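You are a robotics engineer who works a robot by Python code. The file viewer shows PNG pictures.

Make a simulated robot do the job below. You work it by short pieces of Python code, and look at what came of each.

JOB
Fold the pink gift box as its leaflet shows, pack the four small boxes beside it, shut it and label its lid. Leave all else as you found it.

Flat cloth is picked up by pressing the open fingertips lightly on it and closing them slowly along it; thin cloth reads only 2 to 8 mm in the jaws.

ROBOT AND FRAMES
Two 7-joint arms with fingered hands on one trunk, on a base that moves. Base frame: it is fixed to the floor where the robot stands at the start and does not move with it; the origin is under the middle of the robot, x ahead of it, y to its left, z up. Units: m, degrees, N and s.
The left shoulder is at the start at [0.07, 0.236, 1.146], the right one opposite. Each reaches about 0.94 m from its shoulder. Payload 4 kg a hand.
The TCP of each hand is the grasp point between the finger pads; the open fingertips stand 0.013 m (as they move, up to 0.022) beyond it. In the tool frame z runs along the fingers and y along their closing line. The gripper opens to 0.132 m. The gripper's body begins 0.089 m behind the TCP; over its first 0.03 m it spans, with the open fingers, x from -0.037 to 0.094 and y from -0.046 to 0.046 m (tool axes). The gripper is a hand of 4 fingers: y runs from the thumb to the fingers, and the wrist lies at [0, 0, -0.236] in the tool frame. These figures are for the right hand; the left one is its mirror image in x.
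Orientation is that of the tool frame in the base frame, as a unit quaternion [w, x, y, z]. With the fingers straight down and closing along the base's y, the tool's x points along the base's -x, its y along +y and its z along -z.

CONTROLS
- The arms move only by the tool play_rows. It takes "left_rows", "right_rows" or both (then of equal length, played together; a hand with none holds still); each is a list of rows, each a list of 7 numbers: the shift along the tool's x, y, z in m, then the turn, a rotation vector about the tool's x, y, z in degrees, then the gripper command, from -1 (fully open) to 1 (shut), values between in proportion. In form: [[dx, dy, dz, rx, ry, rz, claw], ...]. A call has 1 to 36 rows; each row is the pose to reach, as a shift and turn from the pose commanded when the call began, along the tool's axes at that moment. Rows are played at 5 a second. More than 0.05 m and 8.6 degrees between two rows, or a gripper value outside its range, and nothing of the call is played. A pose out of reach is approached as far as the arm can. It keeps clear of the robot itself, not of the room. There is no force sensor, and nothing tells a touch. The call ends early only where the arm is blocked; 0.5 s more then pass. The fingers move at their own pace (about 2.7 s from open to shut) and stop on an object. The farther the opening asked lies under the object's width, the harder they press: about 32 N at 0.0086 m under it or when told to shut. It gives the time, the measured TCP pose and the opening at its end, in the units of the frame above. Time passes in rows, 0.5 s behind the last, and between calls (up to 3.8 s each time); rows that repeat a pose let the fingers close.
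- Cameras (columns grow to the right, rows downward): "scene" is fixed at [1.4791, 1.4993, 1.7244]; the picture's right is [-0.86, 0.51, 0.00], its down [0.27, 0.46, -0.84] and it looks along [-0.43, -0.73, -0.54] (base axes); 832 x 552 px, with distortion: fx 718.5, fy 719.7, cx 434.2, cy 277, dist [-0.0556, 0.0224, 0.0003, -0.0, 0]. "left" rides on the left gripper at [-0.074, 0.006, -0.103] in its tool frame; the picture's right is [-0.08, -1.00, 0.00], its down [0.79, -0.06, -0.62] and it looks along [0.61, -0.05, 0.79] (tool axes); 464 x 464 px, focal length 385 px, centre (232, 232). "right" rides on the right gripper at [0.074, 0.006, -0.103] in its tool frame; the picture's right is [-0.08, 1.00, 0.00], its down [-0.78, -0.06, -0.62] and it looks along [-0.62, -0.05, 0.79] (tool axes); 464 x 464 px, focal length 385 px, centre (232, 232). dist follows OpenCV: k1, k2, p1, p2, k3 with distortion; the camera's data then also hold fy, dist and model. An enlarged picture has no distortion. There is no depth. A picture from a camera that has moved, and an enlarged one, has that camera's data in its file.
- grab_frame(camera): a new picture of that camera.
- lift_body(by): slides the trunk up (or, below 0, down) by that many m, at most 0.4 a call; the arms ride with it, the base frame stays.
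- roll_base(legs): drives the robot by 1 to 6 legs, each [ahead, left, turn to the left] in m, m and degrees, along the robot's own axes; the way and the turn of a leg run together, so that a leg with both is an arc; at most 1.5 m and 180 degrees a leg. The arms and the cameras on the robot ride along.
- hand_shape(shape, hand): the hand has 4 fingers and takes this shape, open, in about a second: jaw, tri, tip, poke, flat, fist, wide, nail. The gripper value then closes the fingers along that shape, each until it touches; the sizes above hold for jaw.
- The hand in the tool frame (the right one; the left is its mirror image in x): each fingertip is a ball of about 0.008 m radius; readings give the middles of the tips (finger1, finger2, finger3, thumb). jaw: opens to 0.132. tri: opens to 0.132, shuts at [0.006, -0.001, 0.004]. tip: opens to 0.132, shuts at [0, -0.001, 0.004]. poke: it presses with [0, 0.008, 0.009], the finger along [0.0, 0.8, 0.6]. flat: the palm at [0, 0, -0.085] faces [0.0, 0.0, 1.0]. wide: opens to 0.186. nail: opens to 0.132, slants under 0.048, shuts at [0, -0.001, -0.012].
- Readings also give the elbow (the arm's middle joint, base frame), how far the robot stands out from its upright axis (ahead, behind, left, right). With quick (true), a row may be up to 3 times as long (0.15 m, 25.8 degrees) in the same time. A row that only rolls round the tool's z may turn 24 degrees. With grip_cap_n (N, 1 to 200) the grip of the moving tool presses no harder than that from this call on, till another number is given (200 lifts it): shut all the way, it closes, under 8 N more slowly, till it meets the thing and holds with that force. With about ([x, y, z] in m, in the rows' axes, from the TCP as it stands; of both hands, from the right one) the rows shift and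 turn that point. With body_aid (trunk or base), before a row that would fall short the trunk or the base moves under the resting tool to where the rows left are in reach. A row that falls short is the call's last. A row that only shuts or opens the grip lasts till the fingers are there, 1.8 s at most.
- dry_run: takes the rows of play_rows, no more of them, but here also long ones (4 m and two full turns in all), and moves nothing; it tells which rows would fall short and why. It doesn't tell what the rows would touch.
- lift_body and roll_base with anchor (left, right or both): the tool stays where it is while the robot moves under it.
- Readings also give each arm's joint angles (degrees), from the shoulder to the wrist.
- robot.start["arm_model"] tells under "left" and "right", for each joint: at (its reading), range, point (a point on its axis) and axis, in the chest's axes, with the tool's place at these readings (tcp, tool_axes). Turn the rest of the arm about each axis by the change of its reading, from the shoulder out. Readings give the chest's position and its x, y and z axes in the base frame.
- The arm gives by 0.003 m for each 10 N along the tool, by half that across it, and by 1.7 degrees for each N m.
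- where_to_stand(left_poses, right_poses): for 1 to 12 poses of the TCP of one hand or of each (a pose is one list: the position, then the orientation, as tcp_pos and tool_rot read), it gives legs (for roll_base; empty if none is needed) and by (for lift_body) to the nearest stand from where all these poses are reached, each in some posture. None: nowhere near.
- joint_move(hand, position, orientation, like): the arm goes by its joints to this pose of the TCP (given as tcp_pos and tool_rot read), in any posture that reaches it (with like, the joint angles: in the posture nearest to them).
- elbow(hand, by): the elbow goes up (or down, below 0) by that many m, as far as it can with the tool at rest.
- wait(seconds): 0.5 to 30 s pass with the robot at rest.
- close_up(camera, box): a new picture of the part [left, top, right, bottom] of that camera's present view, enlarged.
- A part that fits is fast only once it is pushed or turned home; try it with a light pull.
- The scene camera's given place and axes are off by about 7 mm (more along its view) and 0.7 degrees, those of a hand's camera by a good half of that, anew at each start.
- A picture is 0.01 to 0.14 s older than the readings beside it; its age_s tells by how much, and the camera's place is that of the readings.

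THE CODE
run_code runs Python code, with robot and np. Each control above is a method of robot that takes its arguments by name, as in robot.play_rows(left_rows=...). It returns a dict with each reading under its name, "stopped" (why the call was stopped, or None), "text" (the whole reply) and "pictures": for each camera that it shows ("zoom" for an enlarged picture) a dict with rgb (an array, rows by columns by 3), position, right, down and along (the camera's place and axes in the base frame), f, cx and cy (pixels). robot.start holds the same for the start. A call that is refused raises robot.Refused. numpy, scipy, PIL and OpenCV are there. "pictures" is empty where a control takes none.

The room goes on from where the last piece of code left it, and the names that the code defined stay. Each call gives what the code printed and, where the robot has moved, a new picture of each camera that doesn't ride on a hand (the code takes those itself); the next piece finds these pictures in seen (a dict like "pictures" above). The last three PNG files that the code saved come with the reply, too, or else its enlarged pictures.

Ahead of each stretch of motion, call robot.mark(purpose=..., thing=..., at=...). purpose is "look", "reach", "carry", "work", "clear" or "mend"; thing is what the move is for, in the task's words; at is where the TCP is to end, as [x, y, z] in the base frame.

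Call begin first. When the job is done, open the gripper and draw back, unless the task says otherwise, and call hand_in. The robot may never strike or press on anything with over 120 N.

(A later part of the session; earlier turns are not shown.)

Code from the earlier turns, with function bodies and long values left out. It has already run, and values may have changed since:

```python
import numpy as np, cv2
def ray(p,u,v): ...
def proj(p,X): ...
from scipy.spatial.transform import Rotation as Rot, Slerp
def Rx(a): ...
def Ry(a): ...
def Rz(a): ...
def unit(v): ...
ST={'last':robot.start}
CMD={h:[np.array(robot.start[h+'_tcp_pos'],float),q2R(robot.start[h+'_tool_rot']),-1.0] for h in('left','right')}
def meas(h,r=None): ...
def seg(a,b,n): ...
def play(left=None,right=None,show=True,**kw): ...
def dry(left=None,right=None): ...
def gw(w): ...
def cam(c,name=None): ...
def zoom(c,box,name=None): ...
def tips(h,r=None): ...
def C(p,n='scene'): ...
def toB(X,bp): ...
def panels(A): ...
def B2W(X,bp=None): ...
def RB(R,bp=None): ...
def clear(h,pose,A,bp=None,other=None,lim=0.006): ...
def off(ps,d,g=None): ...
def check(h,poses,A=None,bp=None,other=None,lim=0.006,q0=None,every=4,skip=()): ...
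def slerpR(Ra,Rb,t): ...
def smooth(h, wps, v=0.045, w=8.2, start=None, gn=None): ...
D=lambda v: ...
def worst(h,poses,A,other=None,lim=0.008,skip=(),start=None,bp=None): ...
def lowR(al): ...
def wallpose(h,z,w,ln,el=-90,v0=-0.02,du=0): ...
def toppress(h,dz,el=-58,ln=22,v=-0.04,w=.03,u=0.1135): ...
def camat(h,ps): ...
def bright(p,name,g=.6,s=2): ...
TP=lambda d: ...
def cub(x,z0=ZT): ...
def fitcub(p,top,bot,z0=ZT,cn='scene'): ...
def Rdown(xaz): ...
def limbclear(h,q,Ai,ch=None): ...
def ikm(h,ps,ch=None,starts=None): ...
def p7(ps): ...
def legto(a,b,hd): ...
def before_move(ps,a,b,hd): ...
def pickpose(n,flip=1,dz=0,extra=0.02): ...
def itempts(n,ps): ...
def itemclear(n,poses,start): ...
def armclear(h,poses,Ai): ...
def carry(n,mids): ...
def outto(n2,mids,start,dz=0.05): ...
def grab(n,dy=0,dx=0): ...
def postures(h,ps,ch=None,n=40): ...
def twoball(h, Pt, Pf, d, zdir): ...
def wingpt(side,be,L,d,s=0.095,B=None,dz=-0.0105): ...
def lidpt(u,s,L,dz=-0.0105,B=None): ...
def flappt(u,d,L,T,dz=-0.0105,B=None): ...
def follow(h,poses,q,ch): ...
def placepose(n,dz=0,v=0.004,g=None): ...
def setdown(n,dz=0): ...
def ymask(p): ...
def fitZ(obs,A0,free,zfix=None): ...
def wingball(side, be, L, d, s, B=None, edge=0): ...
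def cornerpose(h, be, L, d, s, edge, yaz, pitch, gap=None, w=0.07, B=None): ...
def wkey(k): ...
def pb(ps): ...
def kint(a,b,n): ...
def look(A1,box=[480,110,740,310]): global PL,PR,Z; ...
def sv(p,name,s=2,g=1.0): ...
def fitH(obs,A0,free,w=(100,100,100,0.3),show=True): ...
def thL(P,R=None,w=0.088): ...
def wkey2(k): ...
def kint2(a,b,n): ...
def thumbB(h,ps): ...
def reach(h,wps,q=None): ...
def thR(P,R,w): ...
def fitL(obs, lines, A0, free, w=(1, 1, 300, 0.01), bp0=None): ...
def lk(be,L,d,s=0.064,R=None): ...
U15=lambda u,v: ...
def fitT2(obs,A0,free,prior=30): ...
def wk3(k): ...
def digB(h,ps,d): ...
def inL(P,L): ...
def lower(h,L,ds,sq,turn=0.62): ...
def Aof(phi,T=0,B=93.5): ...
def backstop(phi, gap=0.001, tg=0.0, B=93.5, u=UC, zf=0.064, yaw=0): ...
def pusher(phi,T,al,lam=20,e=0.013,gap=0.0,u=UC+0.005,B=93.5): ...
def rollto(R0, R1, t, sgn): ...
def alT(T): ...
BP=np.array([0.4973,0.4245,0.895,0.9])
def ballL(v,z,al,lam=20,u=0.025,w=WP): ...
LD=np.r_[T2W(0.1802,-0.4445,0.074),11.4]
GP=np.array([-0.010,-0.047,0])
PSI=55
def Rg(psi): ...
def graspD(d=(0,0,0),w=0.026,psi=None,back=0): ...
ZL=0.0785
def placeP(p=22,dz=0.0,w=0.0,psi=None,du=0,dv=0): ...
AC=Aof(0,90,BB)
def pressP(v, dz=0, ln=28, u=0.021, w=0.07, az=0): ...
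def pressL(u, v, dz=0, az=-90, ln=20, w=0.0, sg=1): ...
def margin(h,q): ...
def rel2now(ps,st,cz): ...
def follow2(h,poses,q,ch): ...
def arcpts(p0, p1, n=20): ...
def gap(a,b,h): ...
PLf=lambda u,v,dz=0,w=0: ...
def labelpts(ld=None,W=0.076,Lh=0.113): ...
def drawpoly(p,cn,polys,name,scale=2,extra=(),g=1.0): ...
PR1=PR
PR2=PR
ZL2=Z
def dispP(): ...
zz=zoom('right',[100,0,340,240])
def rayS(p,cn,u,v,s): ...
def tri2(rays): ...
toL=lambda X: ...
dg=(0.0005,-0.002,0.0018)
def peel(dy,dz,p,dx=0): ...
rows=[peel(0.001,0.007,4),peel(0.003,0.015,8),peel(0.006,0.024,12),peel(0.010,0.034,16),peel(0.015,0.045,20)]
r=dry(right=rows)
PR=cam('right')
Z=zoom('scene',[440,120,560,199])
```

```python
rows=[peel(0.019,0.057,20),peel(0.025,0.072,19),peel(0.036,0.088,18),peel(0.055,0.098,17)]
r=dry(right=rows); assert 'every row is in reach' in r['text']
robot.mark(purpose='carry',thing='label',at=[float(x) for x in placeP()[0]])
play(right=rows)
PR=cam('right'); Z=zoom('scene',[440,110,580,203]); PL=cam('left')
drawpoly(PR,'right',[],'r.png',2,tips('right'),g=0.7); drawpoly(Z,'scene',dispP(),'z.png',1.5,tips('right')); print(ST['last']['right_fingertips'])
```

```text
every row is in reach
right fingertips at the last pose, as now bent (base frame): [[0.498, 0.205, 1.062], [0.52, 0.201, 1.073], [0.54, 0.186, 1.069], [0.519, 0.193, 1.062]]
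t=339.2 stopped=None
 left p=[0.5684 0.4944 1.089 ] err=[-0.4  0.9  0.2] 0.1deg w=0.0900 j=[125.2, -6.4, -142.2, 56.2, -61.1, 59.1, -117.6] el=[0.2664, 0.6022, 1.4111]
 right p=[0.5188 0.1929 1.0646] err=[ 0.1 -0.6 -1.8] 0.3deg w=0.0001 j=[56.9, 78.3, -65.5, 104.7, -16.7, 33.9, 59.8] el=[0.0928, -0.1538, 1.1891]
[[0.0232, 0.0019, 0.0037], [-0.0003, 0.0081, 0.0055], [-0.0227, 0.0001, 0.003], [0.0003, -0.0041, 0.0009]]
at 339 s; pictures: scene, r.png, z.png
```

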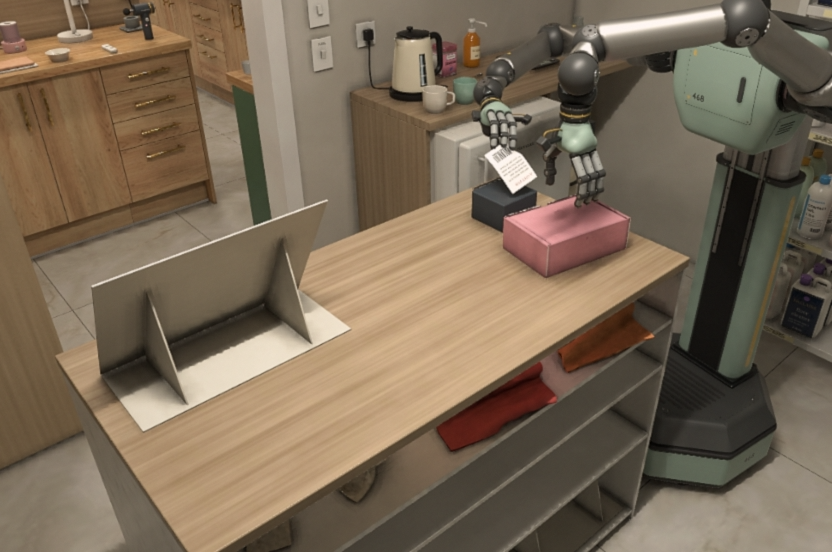

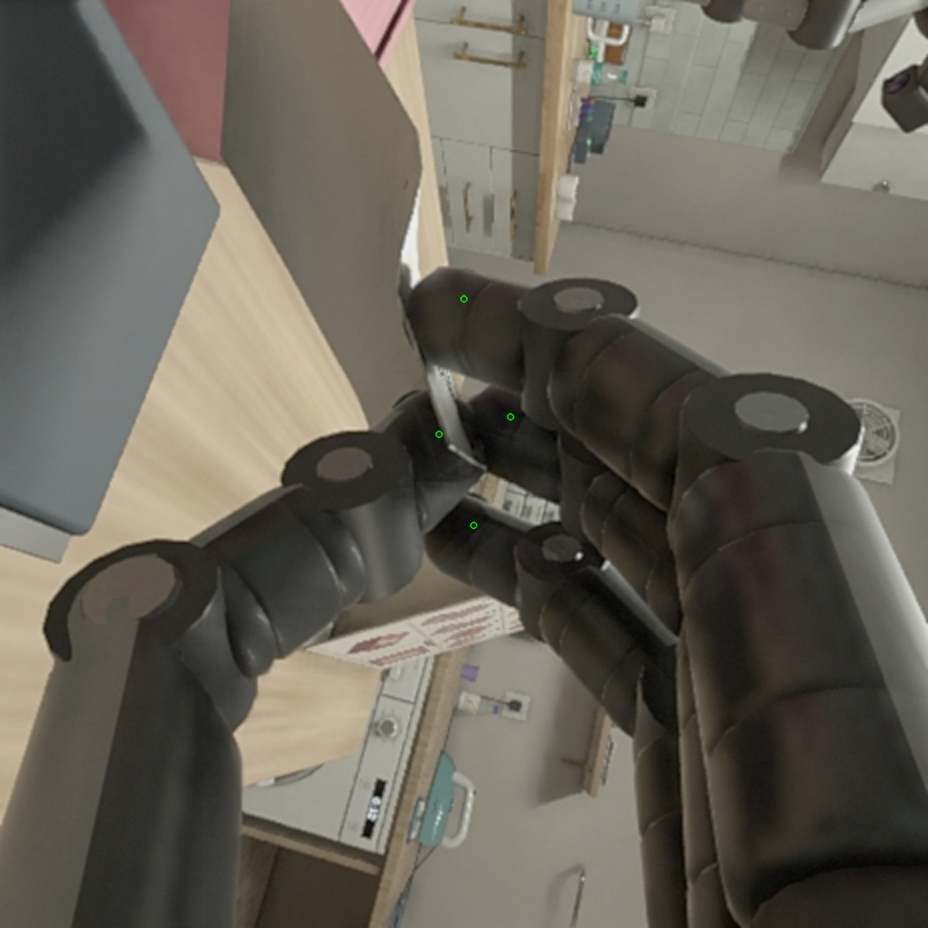

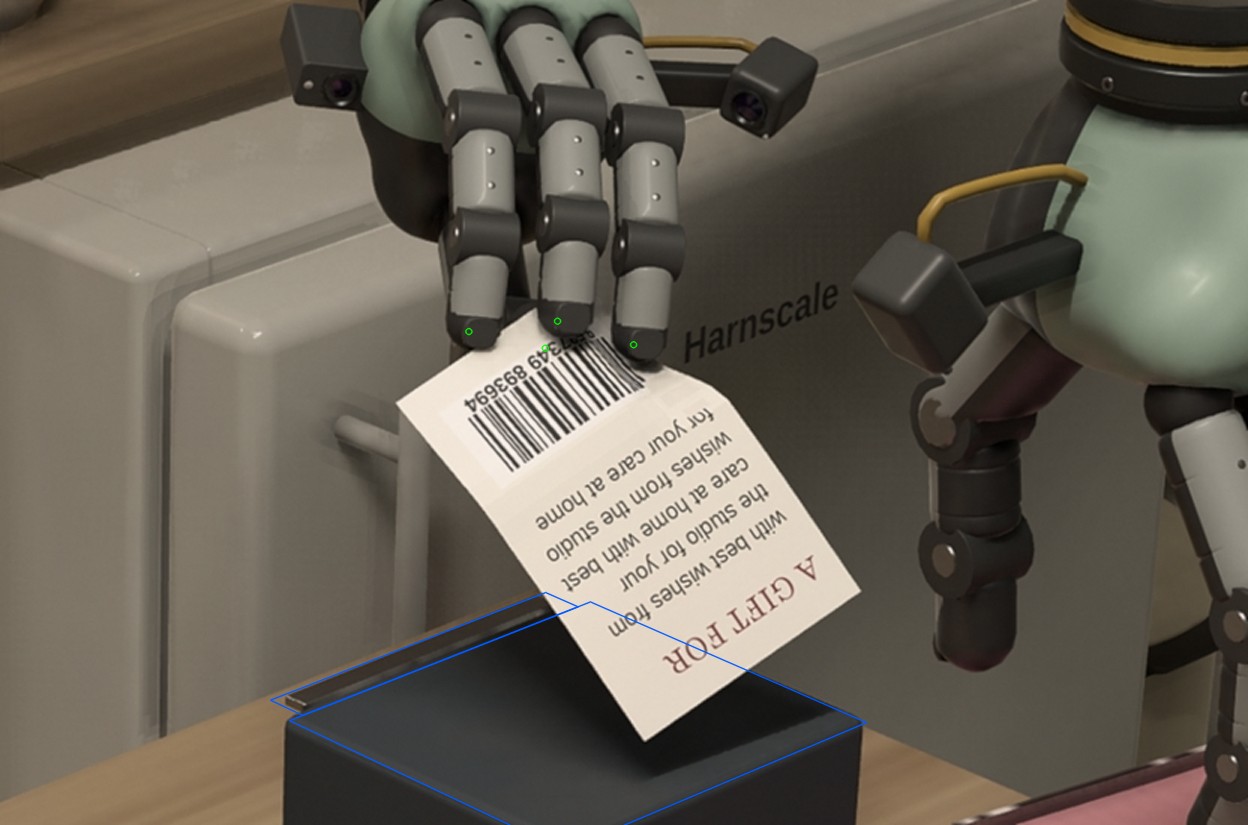

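```python
from scipy.optimize import least_squares
PR4,ZL4=PR,Z
X,e=tri2([rayS(PR4,'right',222,157,2),rayS(ZL4,'scene',645,742,1.5)]); print('far rear',X,e)
X,e=tri2([rayS(PR4,'right',417,135,2),rayS(ZL4,'scene',722,392,1.5)]); print('kink',X,e)
def px(p,cn,X,s): return (proj(C(p,cn),X)+.5)*s-.5
def Lpose(x): return x[:3],Rot.from_rotvec(x[3:6]).as_matrix()
def Lpt(x,a,b): t,R=Lpose(x); return t+R@[a,b,0]       # origin: middle of the rear edge; b<0 towards the free end
def lres(x,pts,lines):
    r=[]
    for p,cn,s,ab,uv,w in pts: r+=list(w*(px(p,cn,Lpt(x,*ab),s)-uv))
    for p,cn,s,a,b,uv,w in lines:
        A_,B_=px(p,cn,Lpt(x,*a),s),px(p,cn,Lpt(x,*b),s); d=unit(B_-A_); r.append(w*(d[0]*(uv[1]-A_[1])-d[1]*(uv[0]-A_[0])))
    return np.array(r)
W2=0.038
pts=[(ZL4,'scene',1.5,(W2,0),(645,742),1),(ZL4,'scene',1.5,(-W2,0),(861,591),1),(PR4,'right',2,(W2,0),(222,157),0.5),(ZL4,'scene',1.5,(W2,-0.113),(398,403),0.1)]
lines=[(ZL4,'scene',1.5,(W2,0),(W2,-.06),(520,560),1),(ZL4,'scene',1.5,(-W2,0),(-W2,-.06),(730,402),1),(PR4,'right',2,(W2,0),(-W2,0),(231,0),0.5),(PR4,'right',2,(W2,0),(W2,-.06),(300,295),0.5),(PR4,'right',2,(-W2,0),(-W2,-.06),(341,0),0.5),(PR4,'right',2,(-W2,0),(-W2,-.06),(410,120),0.5)]
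s=least_squares(lres,np.r_[0.51,0.28,1.0,Rot.from_matrix(Rz(11)@Rx(-35)).as_rotvec()],args=(pts,lines)); xl=s.x
print(np.round(s.fun,1)); t,R=Lpose(xl); print(t,Rot.from_matrix(R).as_euler('ZYX',degrees=True)); print([np.round(Lpt(xl,a,b),4) for a,b in[(W2,0),(-W2,0),(W2,-.113),(-0.01,-0.105)]],meas('right')[0])
```

```text
far rear [0.5406 0.2708 0.9807] [np.float64(2.5), np.float64(2.5)]
kink [0.483  0.2222 1.0505] [np.float64(1.6), np.float64(1.6)]
[-3.3 -6.   1.1  2.5  0.3 -8.6  0.2 -0.8  2.4  3.6  2.7 -0.4  2.2  1.6]
[0.5027 0.2709 0.9936] [  0.4007  18.5232 -43.6286]
[array([0.5388, 0.2711, 0.9815]), array([0.4667, 0.2706, 1.0057]), array([0.5641, 0.1895, 1.0555]), array([0.5168, 0.195 , 1.0655])] [0.5188 0.1929 1.0646]
at 339 s; pictures: none, as the robot has not moved
```

```python
def inhand(xl):
    t,R=Lpose(xl); p,Rh=meas('right'); return Rh.T@(t-p),Rh.T@R
HL=inhand(xl)
def layP(pitch=38,dz=0.012,du=0,dv=0,yaw=0,roll=0,hl=None):
    tl,Rl=hl or HL; R=RB(Rz(yaw)@Ry(roll)@Rx(-pitch))@Rl.T; return (B2W((0.021+du,0.0565+dv,ZL+dz))-R@tl,R,1.0)
def labelat(ps,hl=None):
    tl,Rl=hl or HL; return np.array([ps[0]+ps[1]@(tl+Rl@[a,b,0]) for a,b in[(W2,0),(-W2,0),(-W2,-.06),(W2,-.06)]])
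hv=layP(38,0.016); c=tuple(CMD['right'])
print(np.round(toB(hv[0],BP),4),np.round(hv[1],2))
mid=(c[0]+(hv[0]-c[0])*0.3+[0,0,0.022],slerpR(c[1],hv[1],0.5),1.0); mid2=(c[0]+(hv[0]-c[0])*0.75+[0,0,0.016],slerpR(c[1],hv[1],0.9),1.0)
rows=smooth('right',[mid,mid2,hv],v=0.028,w=5)
for p in rows: print(np.round(toB(labelat(p)[0],BP),3),np.round(toB(labelat(p)[1],BP),3))
r=dry(right=rows); print(worst('right',rows,AC,other=tuple(CMD['left']),lim=0.03)); check('right',rows,AC)
print(clear('right',layP(38,0),AC,lim=0.02))
```

```text
[ 0.0132 -0.0283  0.1587] [[-0.81 -0.36  0.46]
 [ 0.42  0.2   0.89]
 [-0.41  0.91 -0.01]]
[ 0.043 -0.127  0.102] [-0.03  -0.127  0.122]
[ 0.048 -0.101  0.112] [-0.026 -0.101  0.127]
[ 0.052 -0.073  0.116] [-0.024 -0.073  0.126]
[ 0.054 -0.046  0.115] [-0.022 -0.047  0.123]
[ 0.056 -0.02   0.114] [-0.02  -0.02   0.119]
[0.058 0.007 0.111] [-0.018  0.007  0.114]
[0.058 0.032 0.104] [-0.018  0.032  0.105]
[0.059 0.057 0.094] [-0.017  0.057  0.094]
every row is in reach
right fingertips at the last pose, as now bent (base frame): [[0.493, 0.41, 1.045], [0.51, 0.403, 1.06], [0.53, 0.389, 1.062], [0.512, 0.396, 1.049]]
{}
r 0 [ 56  77 -65 107 -14  30  59]  []
r 4 [ 52  67 -67 113  -3  16  49]  []
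r 7 [ 50  56 -70 112   1   8  40]  []
[]
at 339 s; pictures: scene
```

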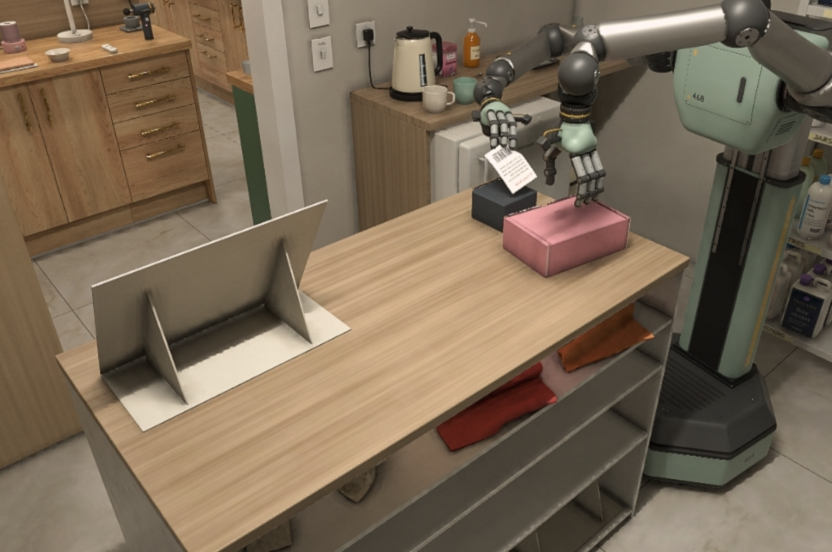

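```python
for p_ in (25,30,33,38): print(p_,clear('right',layP(p_,0),AC,lim=0.03))
hv=layP(33,0.020)
mid=(c[0]+(hv[0]-c[0])*0.3+[0,0,0.022],slerpR(c[1],hv[1],0.5),1.0); mid2=(c[0]+(hv[0]-c[0])*0.75+[0,0,0.016],slerpR(c[1],hv[1],0.9),1.0)
rows=smooth('right',[mid,mid2,hv],v=0.028,w=5)
r=dry(right=rows); assert 'every row is in reach' in r['text']
print([round(float(toB(labelat(p)[0],BP)[2]),3) for p in rows])
robot.mark(purpose='carry',thing='label',at=[float(x) for x in layP(33,0)[0]])
play(right=rows)
PR=cam('right'); Z=zoom('scene',[500,150,640,243]); PL=cam('left')
TGT=B2W([[0.021+W2,0.0565,ZL],[0.021-W2,0.0565,ZL],[0.021-W2,-0.0565,ZL],[0.021+W2,-0.0565,ZL]]); LID=B2W(panels(AC)['L'])
def show3():
    m=meas('right'); LP=[labelat(m),TGT,LID]
    drawpoly(PR,'right',LP,'r.png',2,g=0.7); drawpoly(Z,'scene',LP,'z.png',1.5); drawpoly(PL,'left',LP,'l.png',2)
show3()
```

```text
25 ['th/F -6', 'palm/F 19', 'cam/F -3', 'cam/Fm 2', 'th/L -7', 'thtip/L 20', 'palm/L 27', 'cam/L 4', 'th/T -7', 'palm/T 26', 'cam/T 4', 'cam/Wm 11', 'cam/Om 6', 'cam/Sm 6', 'cam/Im 6', 'th/disp 27', 'palm/disp -13', 'wrist/disp -10']
30 ['th/F 6', 'palm/F 20', 'cam/F 6', 'cam/Fm 10', 'th/L 4', 'thtip/L 29', 'palm/L 27', 'cam/L 10', 'th/T 4', 'palm/T 27', 'cam/T 10', 'cam/Wm 16', 'cam/Om 11', 'cam/Sm 11', 'cam/Im 11', 'palm/disp 1', 'wrist/disp 7']
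33 ['th/F 14', 'palm/F 23', 'cam/F 12', 'cam/Fm 16', 'th/L 11', 'palm/L 29', 'cam/L 15', 'th/T 11', 'palm/T 29', 'cam/T 15', 'cam/Wm 20', 'cam/Om 16', 'cam/Sm 16', 'cam/Im 16', 'palm/disp 11', 'wrist/disp 18']
38 ['th/F 25', 'cam/F 24', 'cam/Fm 27', 'th/L 23', 'cam/L 25', 'th/T 23', 'cam/T 25', 'cam/Wm 28', 'cam/Om 26', 'cam/Sm 25', 'cam/Im 25', 'palm/disp 26']
every row is in reach
right fingertips at the last pose, as now bent (base frame): [[0.493, 0.405, 1.042], [0.51, 0.397, 1.057], [0.53, 0.383, 1.057], [0.512, 0.391, 1.045]]
[0.103, 0.114, 0.119, 0.119, 0.118, 0.115, 0.108, 0.098]
t=341.2 stopped=None
 left p=[0.5687 0.4948 1.0888] err=[-0.1  1.3  0. ] 0.2deg w=0.0900 j=[125.2, -6.4, -142.0, 56.3, -61.2, 58.9, -117.5] el=[0.2687, 0.6013, 1.4127]
 right p=[0.5132 0.3925 1.0496] err=[ 2.2  1.3 -0.5] 0.2deg w=0.0001 j=[48.2, 56.2, -72.6, 110.3, 8.3, 12.5, 41.2] el=[0.1709, -0.0857, 1.0939]
at 341 s; pictures: scene, r.png, z.png, l.png
```

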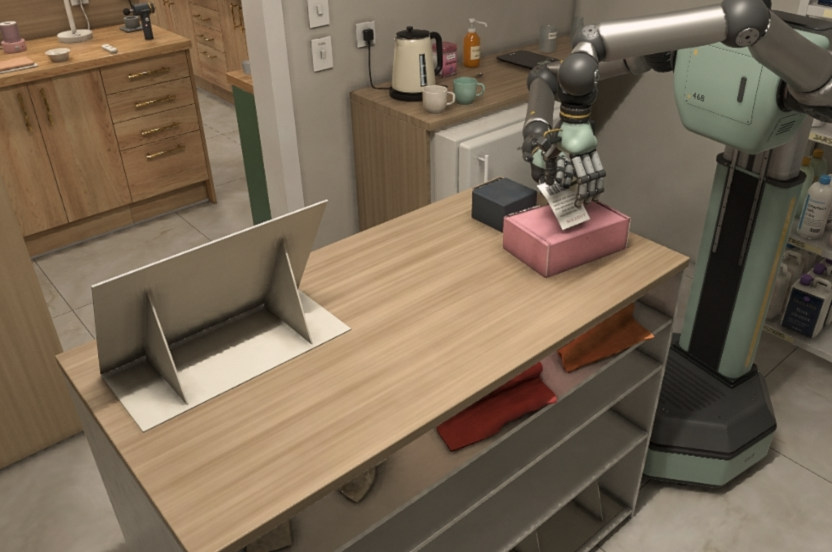

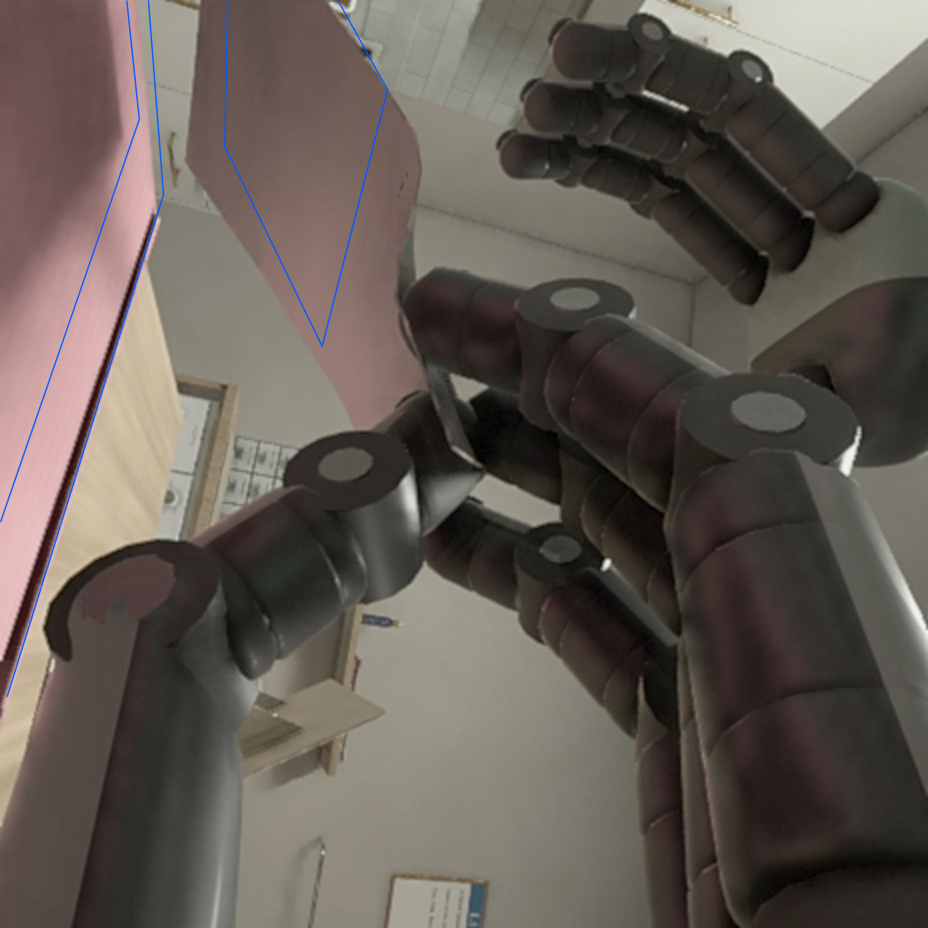

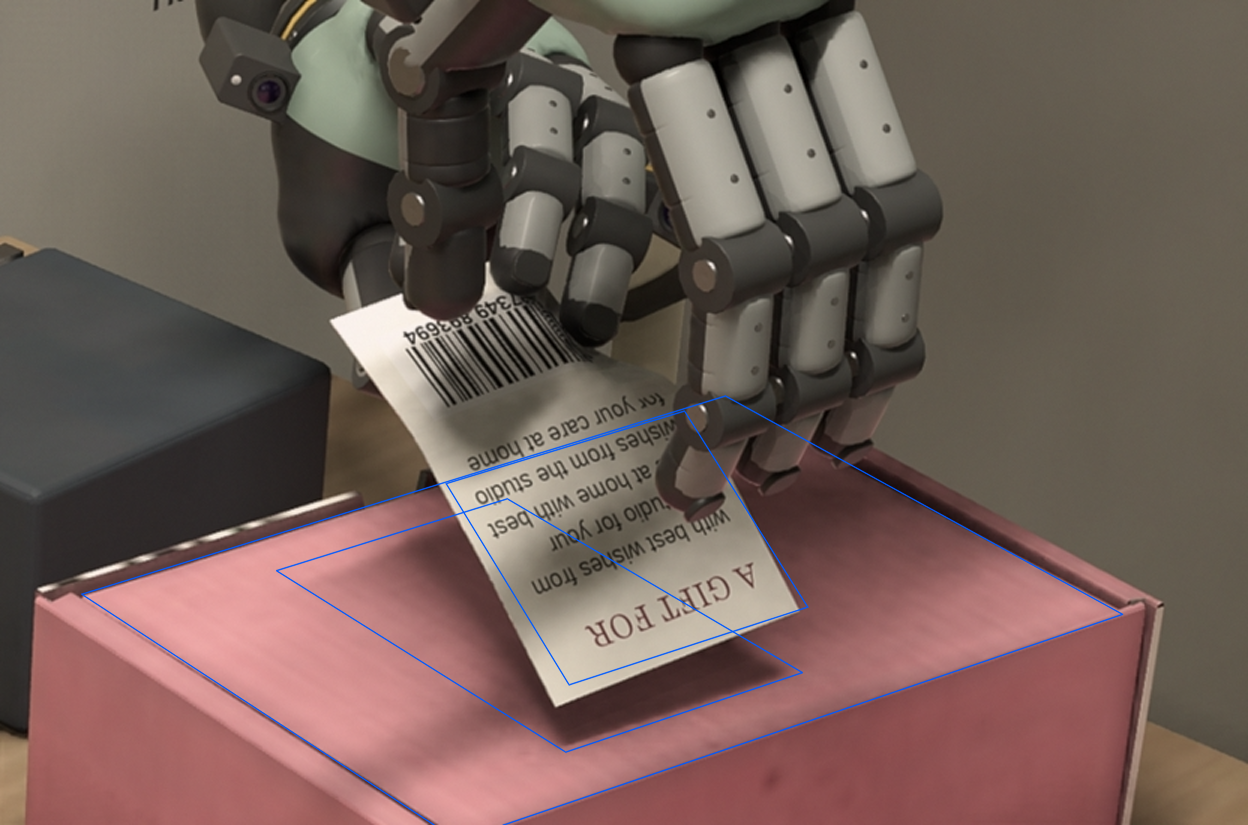

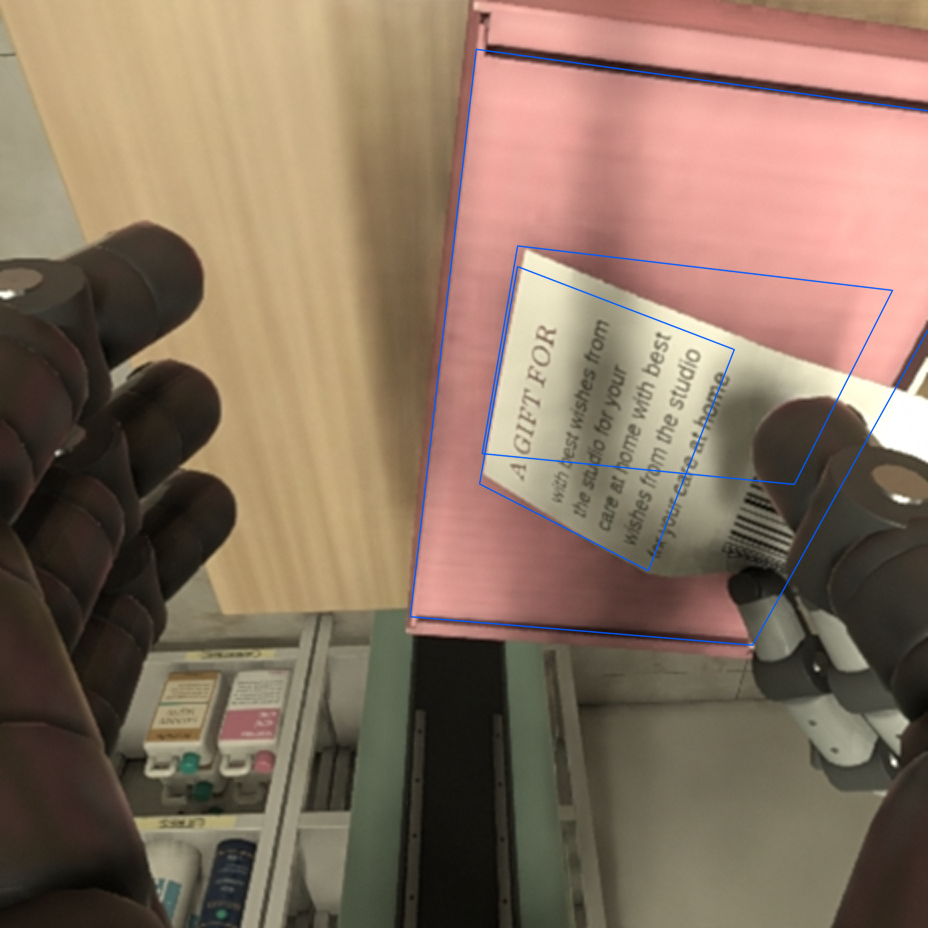

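```python
PR5,ZL5,PL5=PR,Z,PL
for n,rs in [('far rear',[rayS(ZL5,'scene',555,707,1.5),rayS(PL5,'left',525,249,2),rayS(PR5,'right',187,160,2)]),('near rear',[rayS(ZL5,'scene',800,612,1.5),rayS(PL5,'left',483,477,2)]),
             ('box near back top',[rayS(ZL5,'scene',1144,603,1.5),rayS(PL5,'left',412,630,2)]),('lid near back',[rayS(ZL5,'scene',1124,612,1.5),rayS(PL5,'left',413,617,2)])]:
    X,e=tri2(rs); print(n,np.round(toB(X,BP),4),e)
pts=[(ZL5,'scene',1.5,(W2,0),(555,707),1),(ZL5,'scene',1.5,(-W2,0),(800,612),1),(PR5,'right',2,(W2,0),(187,160),0.5),(PL5,'left',2,(W2,0),(525,249),1),(PL5,'left',2,(-W2,0),(483,477),1)]
lines=[(ZL5,'scene',1.5,(W2,0),(W2,-.06),(464,530),1),(ZL5,'scene',1.5,(-W2,0),(-W2,-.06),(735,500),1),(PL5,'left',2,(W2,0),(W2,-.06),(700,322),1),(PL5,'left',2,(-W2,0),(-W2,-.06),(645,567),1),(PR5,'right',2,(W2,0),(W2,-.06),(280,285),0.5)]
s=least_squares(lres,np.r_[B2W((0.021,0.056,0.095)),Rot.from_matrix(Rx(-35)).as_rotvec()],args=(pts,lines)); xl=s.x
print(np.round(s.fun,1)); t,R=Lpose(xl); print(np.round(toB(t,BP),4),Rot.from_matrix(Rz(-BP[3])@R).as_euler('ZYX',degrees=True))
print(np.round(panels(AC)['L'],4))
```

```text
far rear [0.0635 0.0546 0.0908] [np.float64(1.2), np.float64(1.1), np.float64(2.0)]
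near rear [-0.013   0.0569  0.0966] [np.float64(0.1), np.float64(0.1)]
box near back top [-0.1164  0.0732  0.0774] [np.float64(0.1), np.float64(0.1)]
lid near back [-0.1091  0.0735  0.0768] [np.float64(0.3), np.float64(0.3)]
[-0.2 -0.4 -2.2  1.5  3.8 -5.2  0.4  2.2  0.4 -0.9  4.  -0.2  0.1 -3.7 -0.4]
[0.0251 0.0562 0.0939] [ -0.8958   3.3908 -39.5634]
[[-0.1075  0.0748  0.0775]
 [ 0.1075  0.0748  0.0775]
 [ 0.1075 -0.0742  0.0775]
 [-0.1075 -0.0742  0.0775]]
at 341 s; pictures: none, as the robot has not moved
```

```python
t,R=Lpose(xl); c=tuple(CMD['right']); HL=(c[1].T@(t-c[0]),c[1].T@R)
land=layP(40,-0.0005,du=-0.0005)
def rolldown(ps,dp,dz,dv=0):
    G=ps[0]+ps[1]@[0,0,0.004]; Rr=RB(Rx(-dp))@Rz(-BP[3]); return (G+D((0,dv,dz))+Rr@(ps[0]-G),Rr@ps[1],ps[2])
rows=[layP(40,0.009,du=0.001),layP(40,0.003,du=-0.0005),land,rolldown(land,4,-0.003,-0.0005),rolldown(land,9,-0.0065,-0.001),rolldown(land,14,-0.010,-0.0012)]
print([np.round(toB(p[0],BP),4) for p in rows])
r=dry(right=rows); print(worst('right',rows,AC,other=tuple(CMD['left']),lim=0.02)); check('right',rows,AC)
```

```text
[array([ 0.0079, -0.0329,  0.1486]), array([ 0.0064, -0.0329,  0.1426]), array([ 0.0064, -0.0329,  0.1391]), array([ 0.0064, -0.0334,  0.1364]), array([ 0.0064, -0.0339,  0.1332]), array([ 0.0064, -0.0341,  0.13  ])]
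every row is in reach
right fingertips at the last pose, as now bent (base frame): [[0.486, 0.4, 1.012], [0.502, 0.397, 1.03], [0.523, 0.384, 1.034], [0.505, 0.39, 1.021]]
{'cam/F': (11.0, 2.0), 'palm/disp': (12.0, 2.0), 'cam/Fm': (13.0, 2.0), 'cam/L': (14.0, 2.0), 'cam/T': (15.0, 1.8), 'cam/Om': (14.0, 1.8), 'cam/Sm': (14.0, 2.0), 'cam/Im': (14.0, 2.0), 'th/L': (15.0, 2.0), 'th/T': (15.0, 2.0), 'th/F': (17.0, 2.0), 'cam/Wm': (19.0, 2.0)}
r 0 [ 48  56 -73 109   9  15  38]  []
r 4 [ 52  58 -75 111   2  10  35]  []
r 5 [ 55  58 -76 113  -3   7  35]  []
at 341 s; pictures: scene
```

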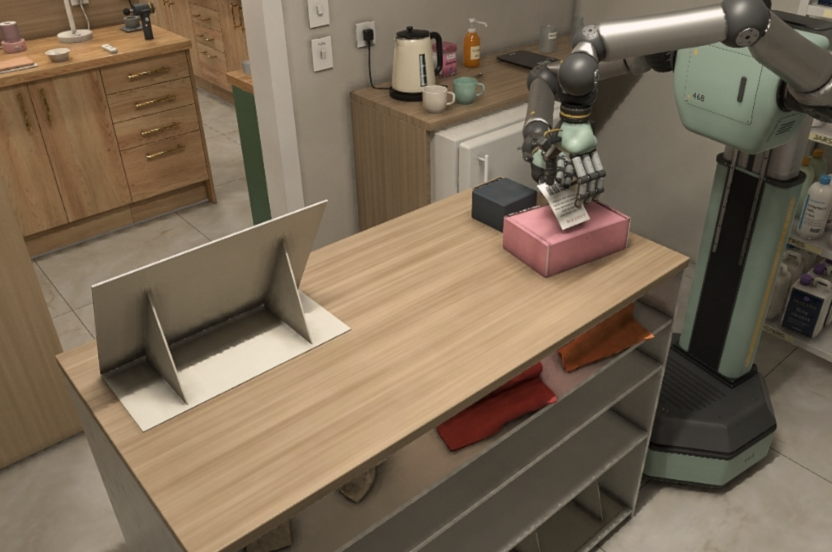

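```python
robot.mark(purpose='carry',thing='label',at=[float(x) for x in rows[-1][0]])
play(right=rows)
def pics():
    global PR,Z,PL
    PR=cam('right'); Z=zoom('scene',[500,165,640,258]); PL=cam('left')
    drawpoly(PR,'right',[TGT],'r.png',2,g=0.7); drawpoly(Z,'scene',[TGT,LID],'z.png',1.5); drawpoly(PL,'left',[TGT,LID],'l.png',2)
pics()
```

```text
t=342.8 stopped=None
 left p=[0.5686 0.4947 1.089 ] err=[-0.2  1.2  0.2] 0.2deg w=0.0900 j=[125.3, -6.5, -142.2, 56.1, -61.2, 59.2, -117.6] el=[0.2668, 0.6052, 1.4102]
 right p=[0.5028 0.3908 1.0232] err=[-1.4  0.3 -1.8] 0.3deg w=0.0001 j=[56.1, 59.0, -77.1, 113.3, -2.1, 6.8, 34.7] el=[0.18, -0.0959, 1.123]
at 343 s; pictures: scene, r.png, z.png, l.png
```

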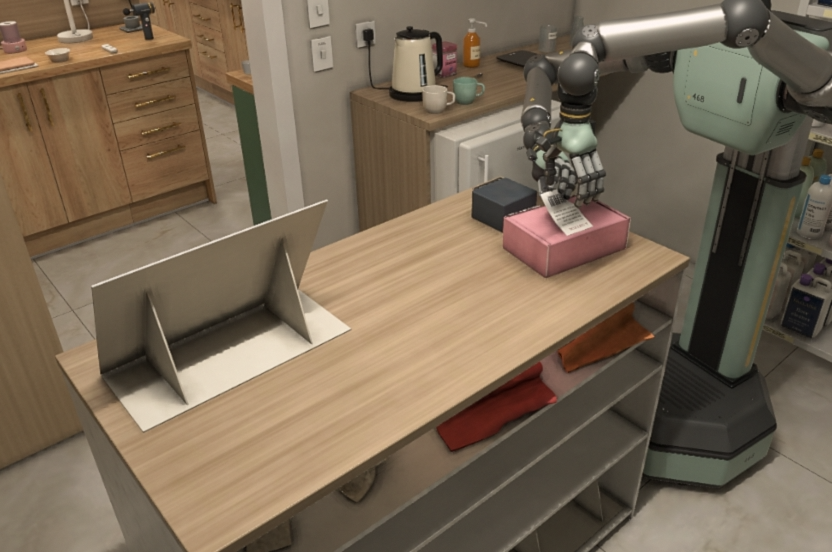

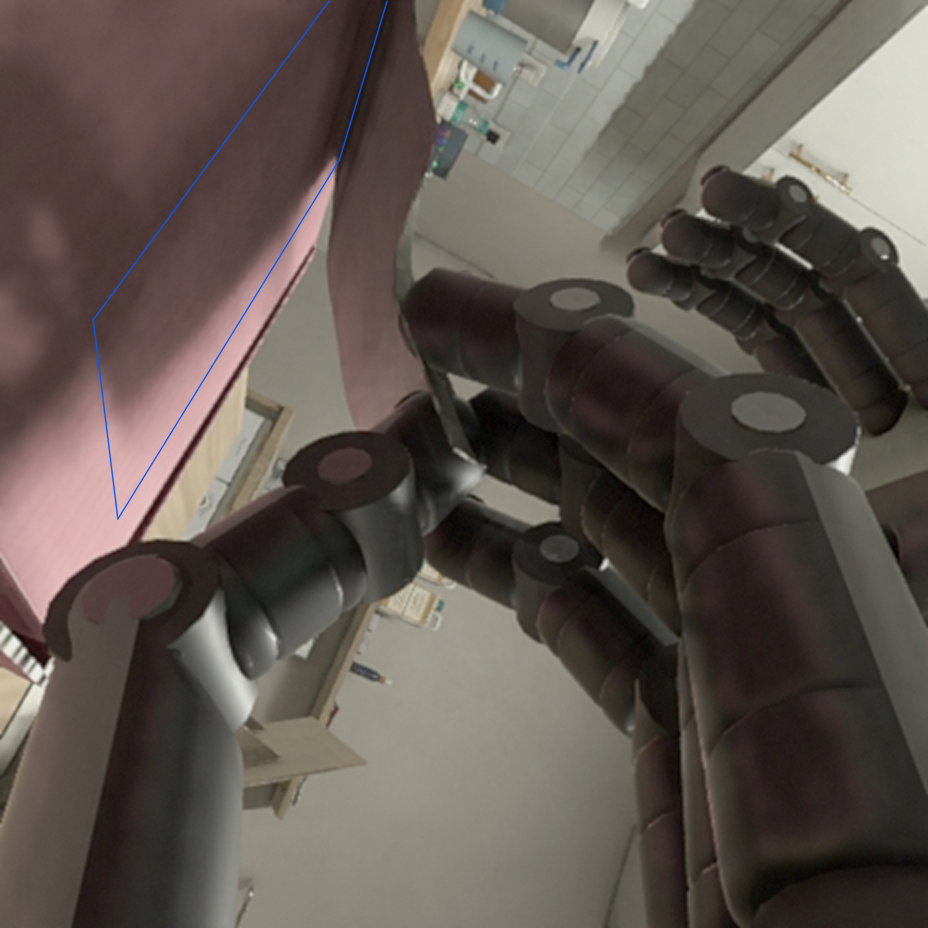

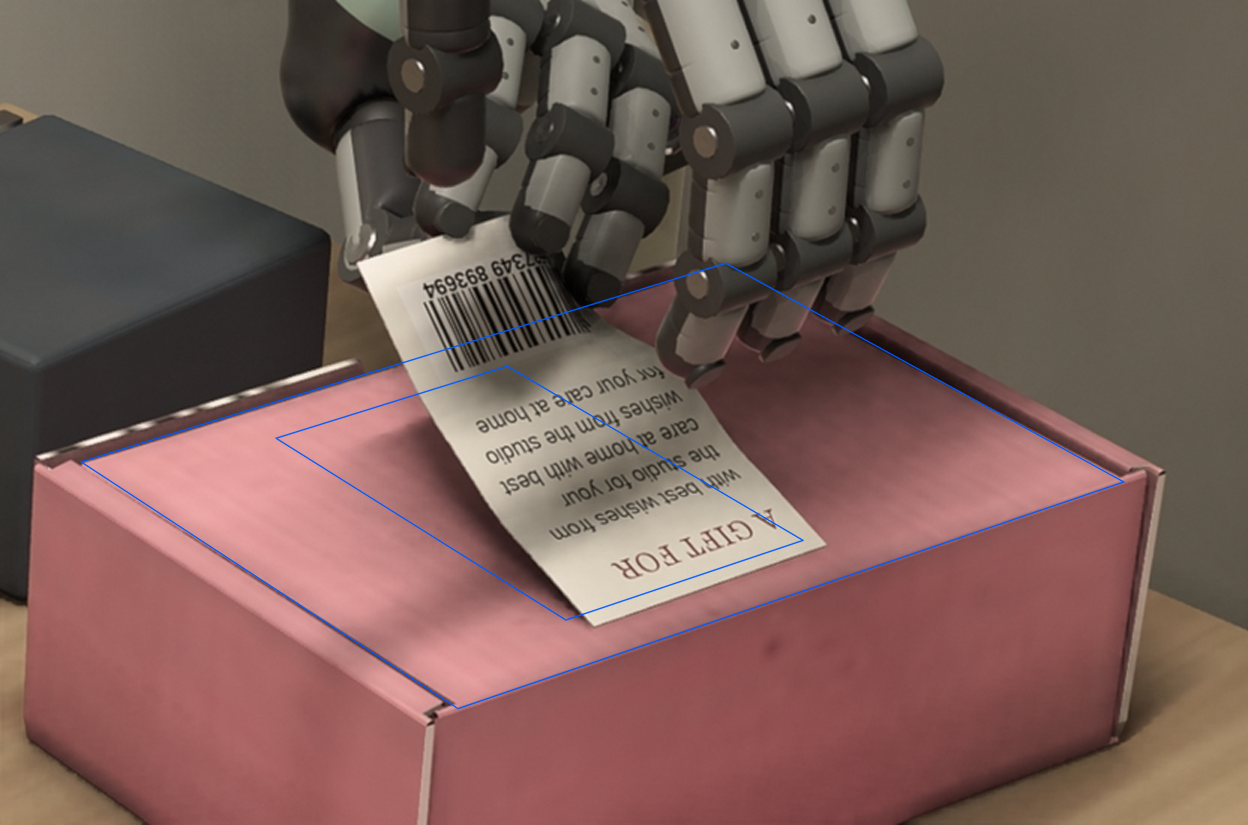

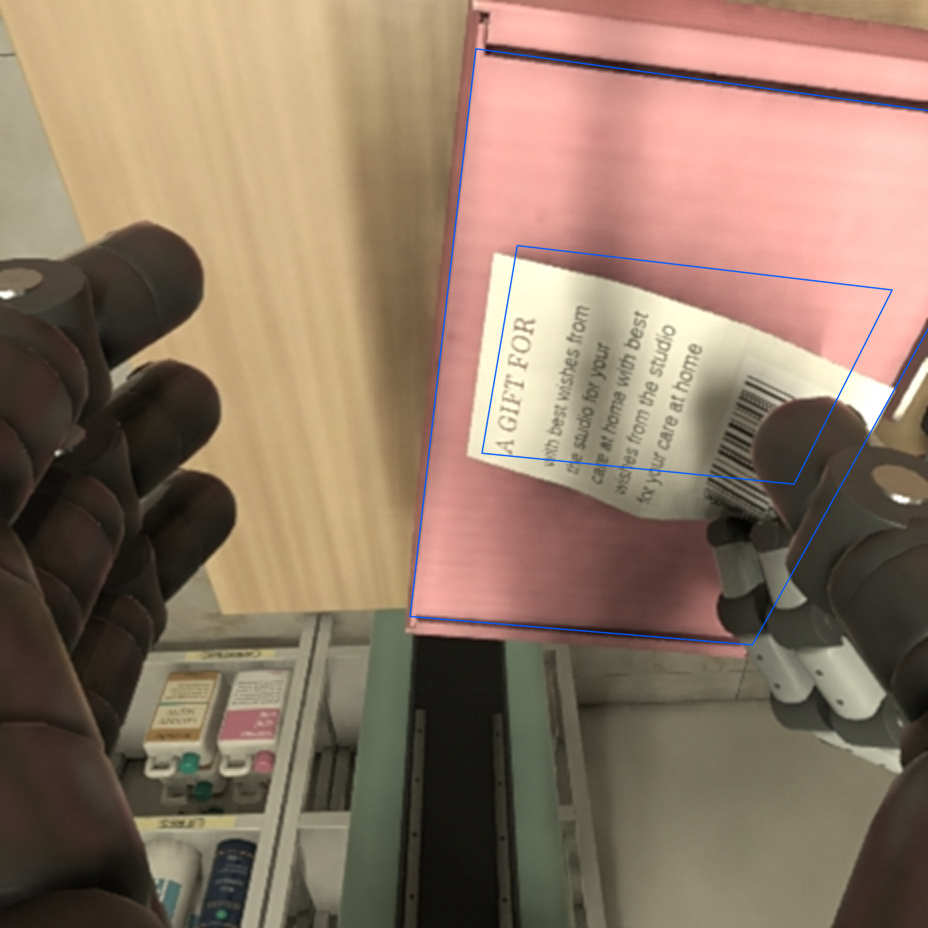

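```python
for n,rs in [('far rear',[rayS(Z,'scene',595,627,1.5),rayS(PL,'left',494,253,2)]),('near rear',[rayS(Z,'scene',826,546,1.5),rayS(PL,'left',468,456,2)]),('lid far back',[rayS(Z,'scene',452,704,1.5),rayS(PL,'left',485,55,2)]),('lid near back',[rayS(Z,'scene',1124,480,1.5),rayS(PL,'left',413,617,2)])]:
    X,e=tri2(rs); print(n,np.round(toB(X,BP),4),e,[np.round(toB(o+d*(BP[2]+0.078-o[2])/d[2],BP),4) for o,d in rs])
WP=0.004
def PP(u,v,dz=0,ln=4,w=WP): return pressL(u,v,dz,-90,ln,w,-1)
pin=PP(0.021,0.046,-0.0015)
rL=smooth('left',[PP(0.035,0.056,0.05,w=0.03),PP(0.022,0.047,0.02)],v=0.012)+[PP(0.021,0.046,d) for d in (0.013,0.007,0.002,-0.0015)]
ws=np.interp(np.arange(1,len(rL)+1),[0,9],[0.09,WP]); rL=[(p[0],p[1],gw(w_)) for p,w_ in zip(rL,ws)]
c=tuple(CMD['right']); rR=seg(c,off(c,D((0.003,0,0))),6)
print(len(rL),np.round(toB(pin[0],BP),4)); r=dry(left=rL,right=rR); print(worst('left',rL,AC,other=rR[-1],lim=0.025)); check('left',rL,AC,other=rR[-1],skip=('f','th'))
```

```text
far rear [0.0555 0.0628 0.0784] [np.float64(0.3), np.float64(0.3)] [array([0.0547, 0.0623, 0.078 ]), array([0.0556, 0.0626, 0.078 ])]
near rear [-0.02    0.0611  0.0779] [np.float64(0.4), np.float64(0.4)] [array([-0.0205,  0.0611,  0.078 ]), array([-0.0194,  0.0609,  0.078 ])]
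lid far back [0.1065 0.072  0.0771] [np.float64(0.3), np.float64(0.3)] [array([0.1079, 0.0731, 0.078 ]), array([0.1064, 0.0723, 0.078 ])]
lid near back [-0.109   0.0733  0.0768] [np.float64(0.2), np.float64(0.2)] [array([-0.1075,  0.0748,  0.078 ]), array([-0.1073,  0.0733,  0.078 ])]
14 [0.021  0.0364 0.0907]
every row is in reach
left fingertips at the last pose, as now bent (base frame): [[0.54, 0.516, 0.975], [0.517, 0.515, 0.975], [0.494, 0.515, 0.975], [0.519, 0.408, 0.985]]
right fingertips at the last pose, as now bent (base frame): [[0.489, 0.4, 1.012], [0.505, 0.397, 1.03], [0.527, 0.385, 1.034], [0.508, 0.39, 1.021]]
{'th/other': (14.0, 11.5), 'f1tip/L': (0.0, 12.8), 'f2tip/L': (0.0, 12.8), 'f3tip/L': (0.0, 12.8), 'thtip/L': (2.0, 13.0), 'f1/L': (12.0, 13.0), 'f2/L': (12.0, 13.0), 'f3/L': (12.0, 13.0), 'f1/B': (16.0, 13.0), 'f1tip/B': (18.0, 13.0), 'f2/B': (16.0, 13.0), 'f2tip/B': (18.0, 13.0), 'f3/B': (16.0, 13.0), 'f3tip/B': (18.0, 13.0), 'th/L': (19.0, 13.0)}
l 0 [ 125   -6 -141   57  -61   58 -117]  []
l 4 [ 124   -1 -132   66  -60   49 -112]  []
l 8 [ 121    3 -129   75  -57   41 -108]  []
l 12 [ 119    4 -129   77  -56   37 -107]  []
l 13 [ 118    4 -129   77  -56   37 -107]  []
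at 343 s; pictures: scene
```

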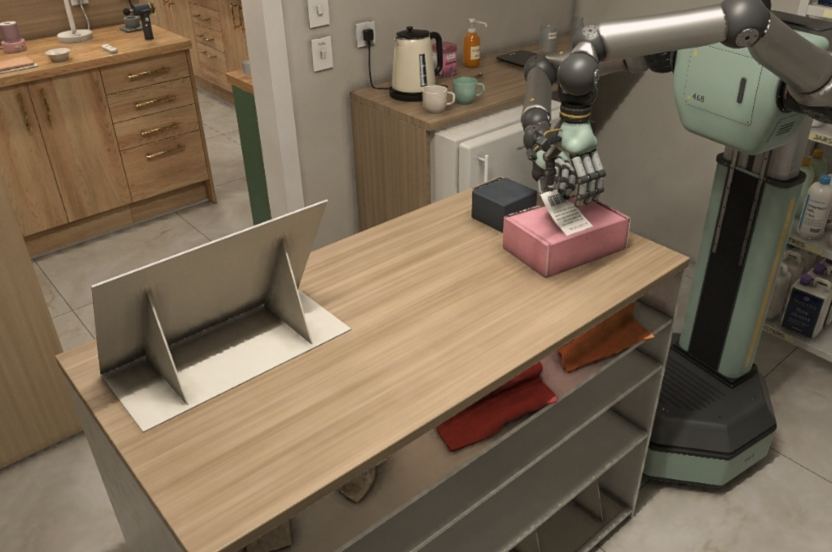

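```python
rL=rL[:-2]+[PP(0.021,0.046,0.003)]
rR=seg(c,(c[0]+D((0,-0.002,0)),Rz(-1.5)@c[1],1.0),6)
robot.mark(purpose='reach',thing='label',at=[float(x) for x in pin[0]])
play(left=rL,right=rR); pics(); print([np.round(toB(t,BP),4) for t in tips('left')])
```

```text
t=346.6 stopped=None
 left p=[0.5196 0.463  0.9898] err=[ 1.9  1.8 -0.4] 0.3deg w=0.0034 j=[118.1, 4.4, -127.3, 76.2, -57.8, 36.3, -107.8] el=[0.2867, 0.6623, 1.3812]
 right p=[0.5038 0.3881 1.0229] err=[-0.4 -0.4 -2.1] 0.2deg w=0.0001 j=[55.4, 59.5, -76.9, 114.2, -1.3, 5.1, 34.9] el=[0.1739, -0.0991, 1.1256]
[array([0.046 , 0.048 , 0.0877]), array([0.0232, 0.048 , 0.0882]), array([0.0001, 0.0481, 0.0892]), array([0.0233, 0.0254, 0.092 ])]
at 347 s; pictures: scene, r.png, z.png, l.png
```

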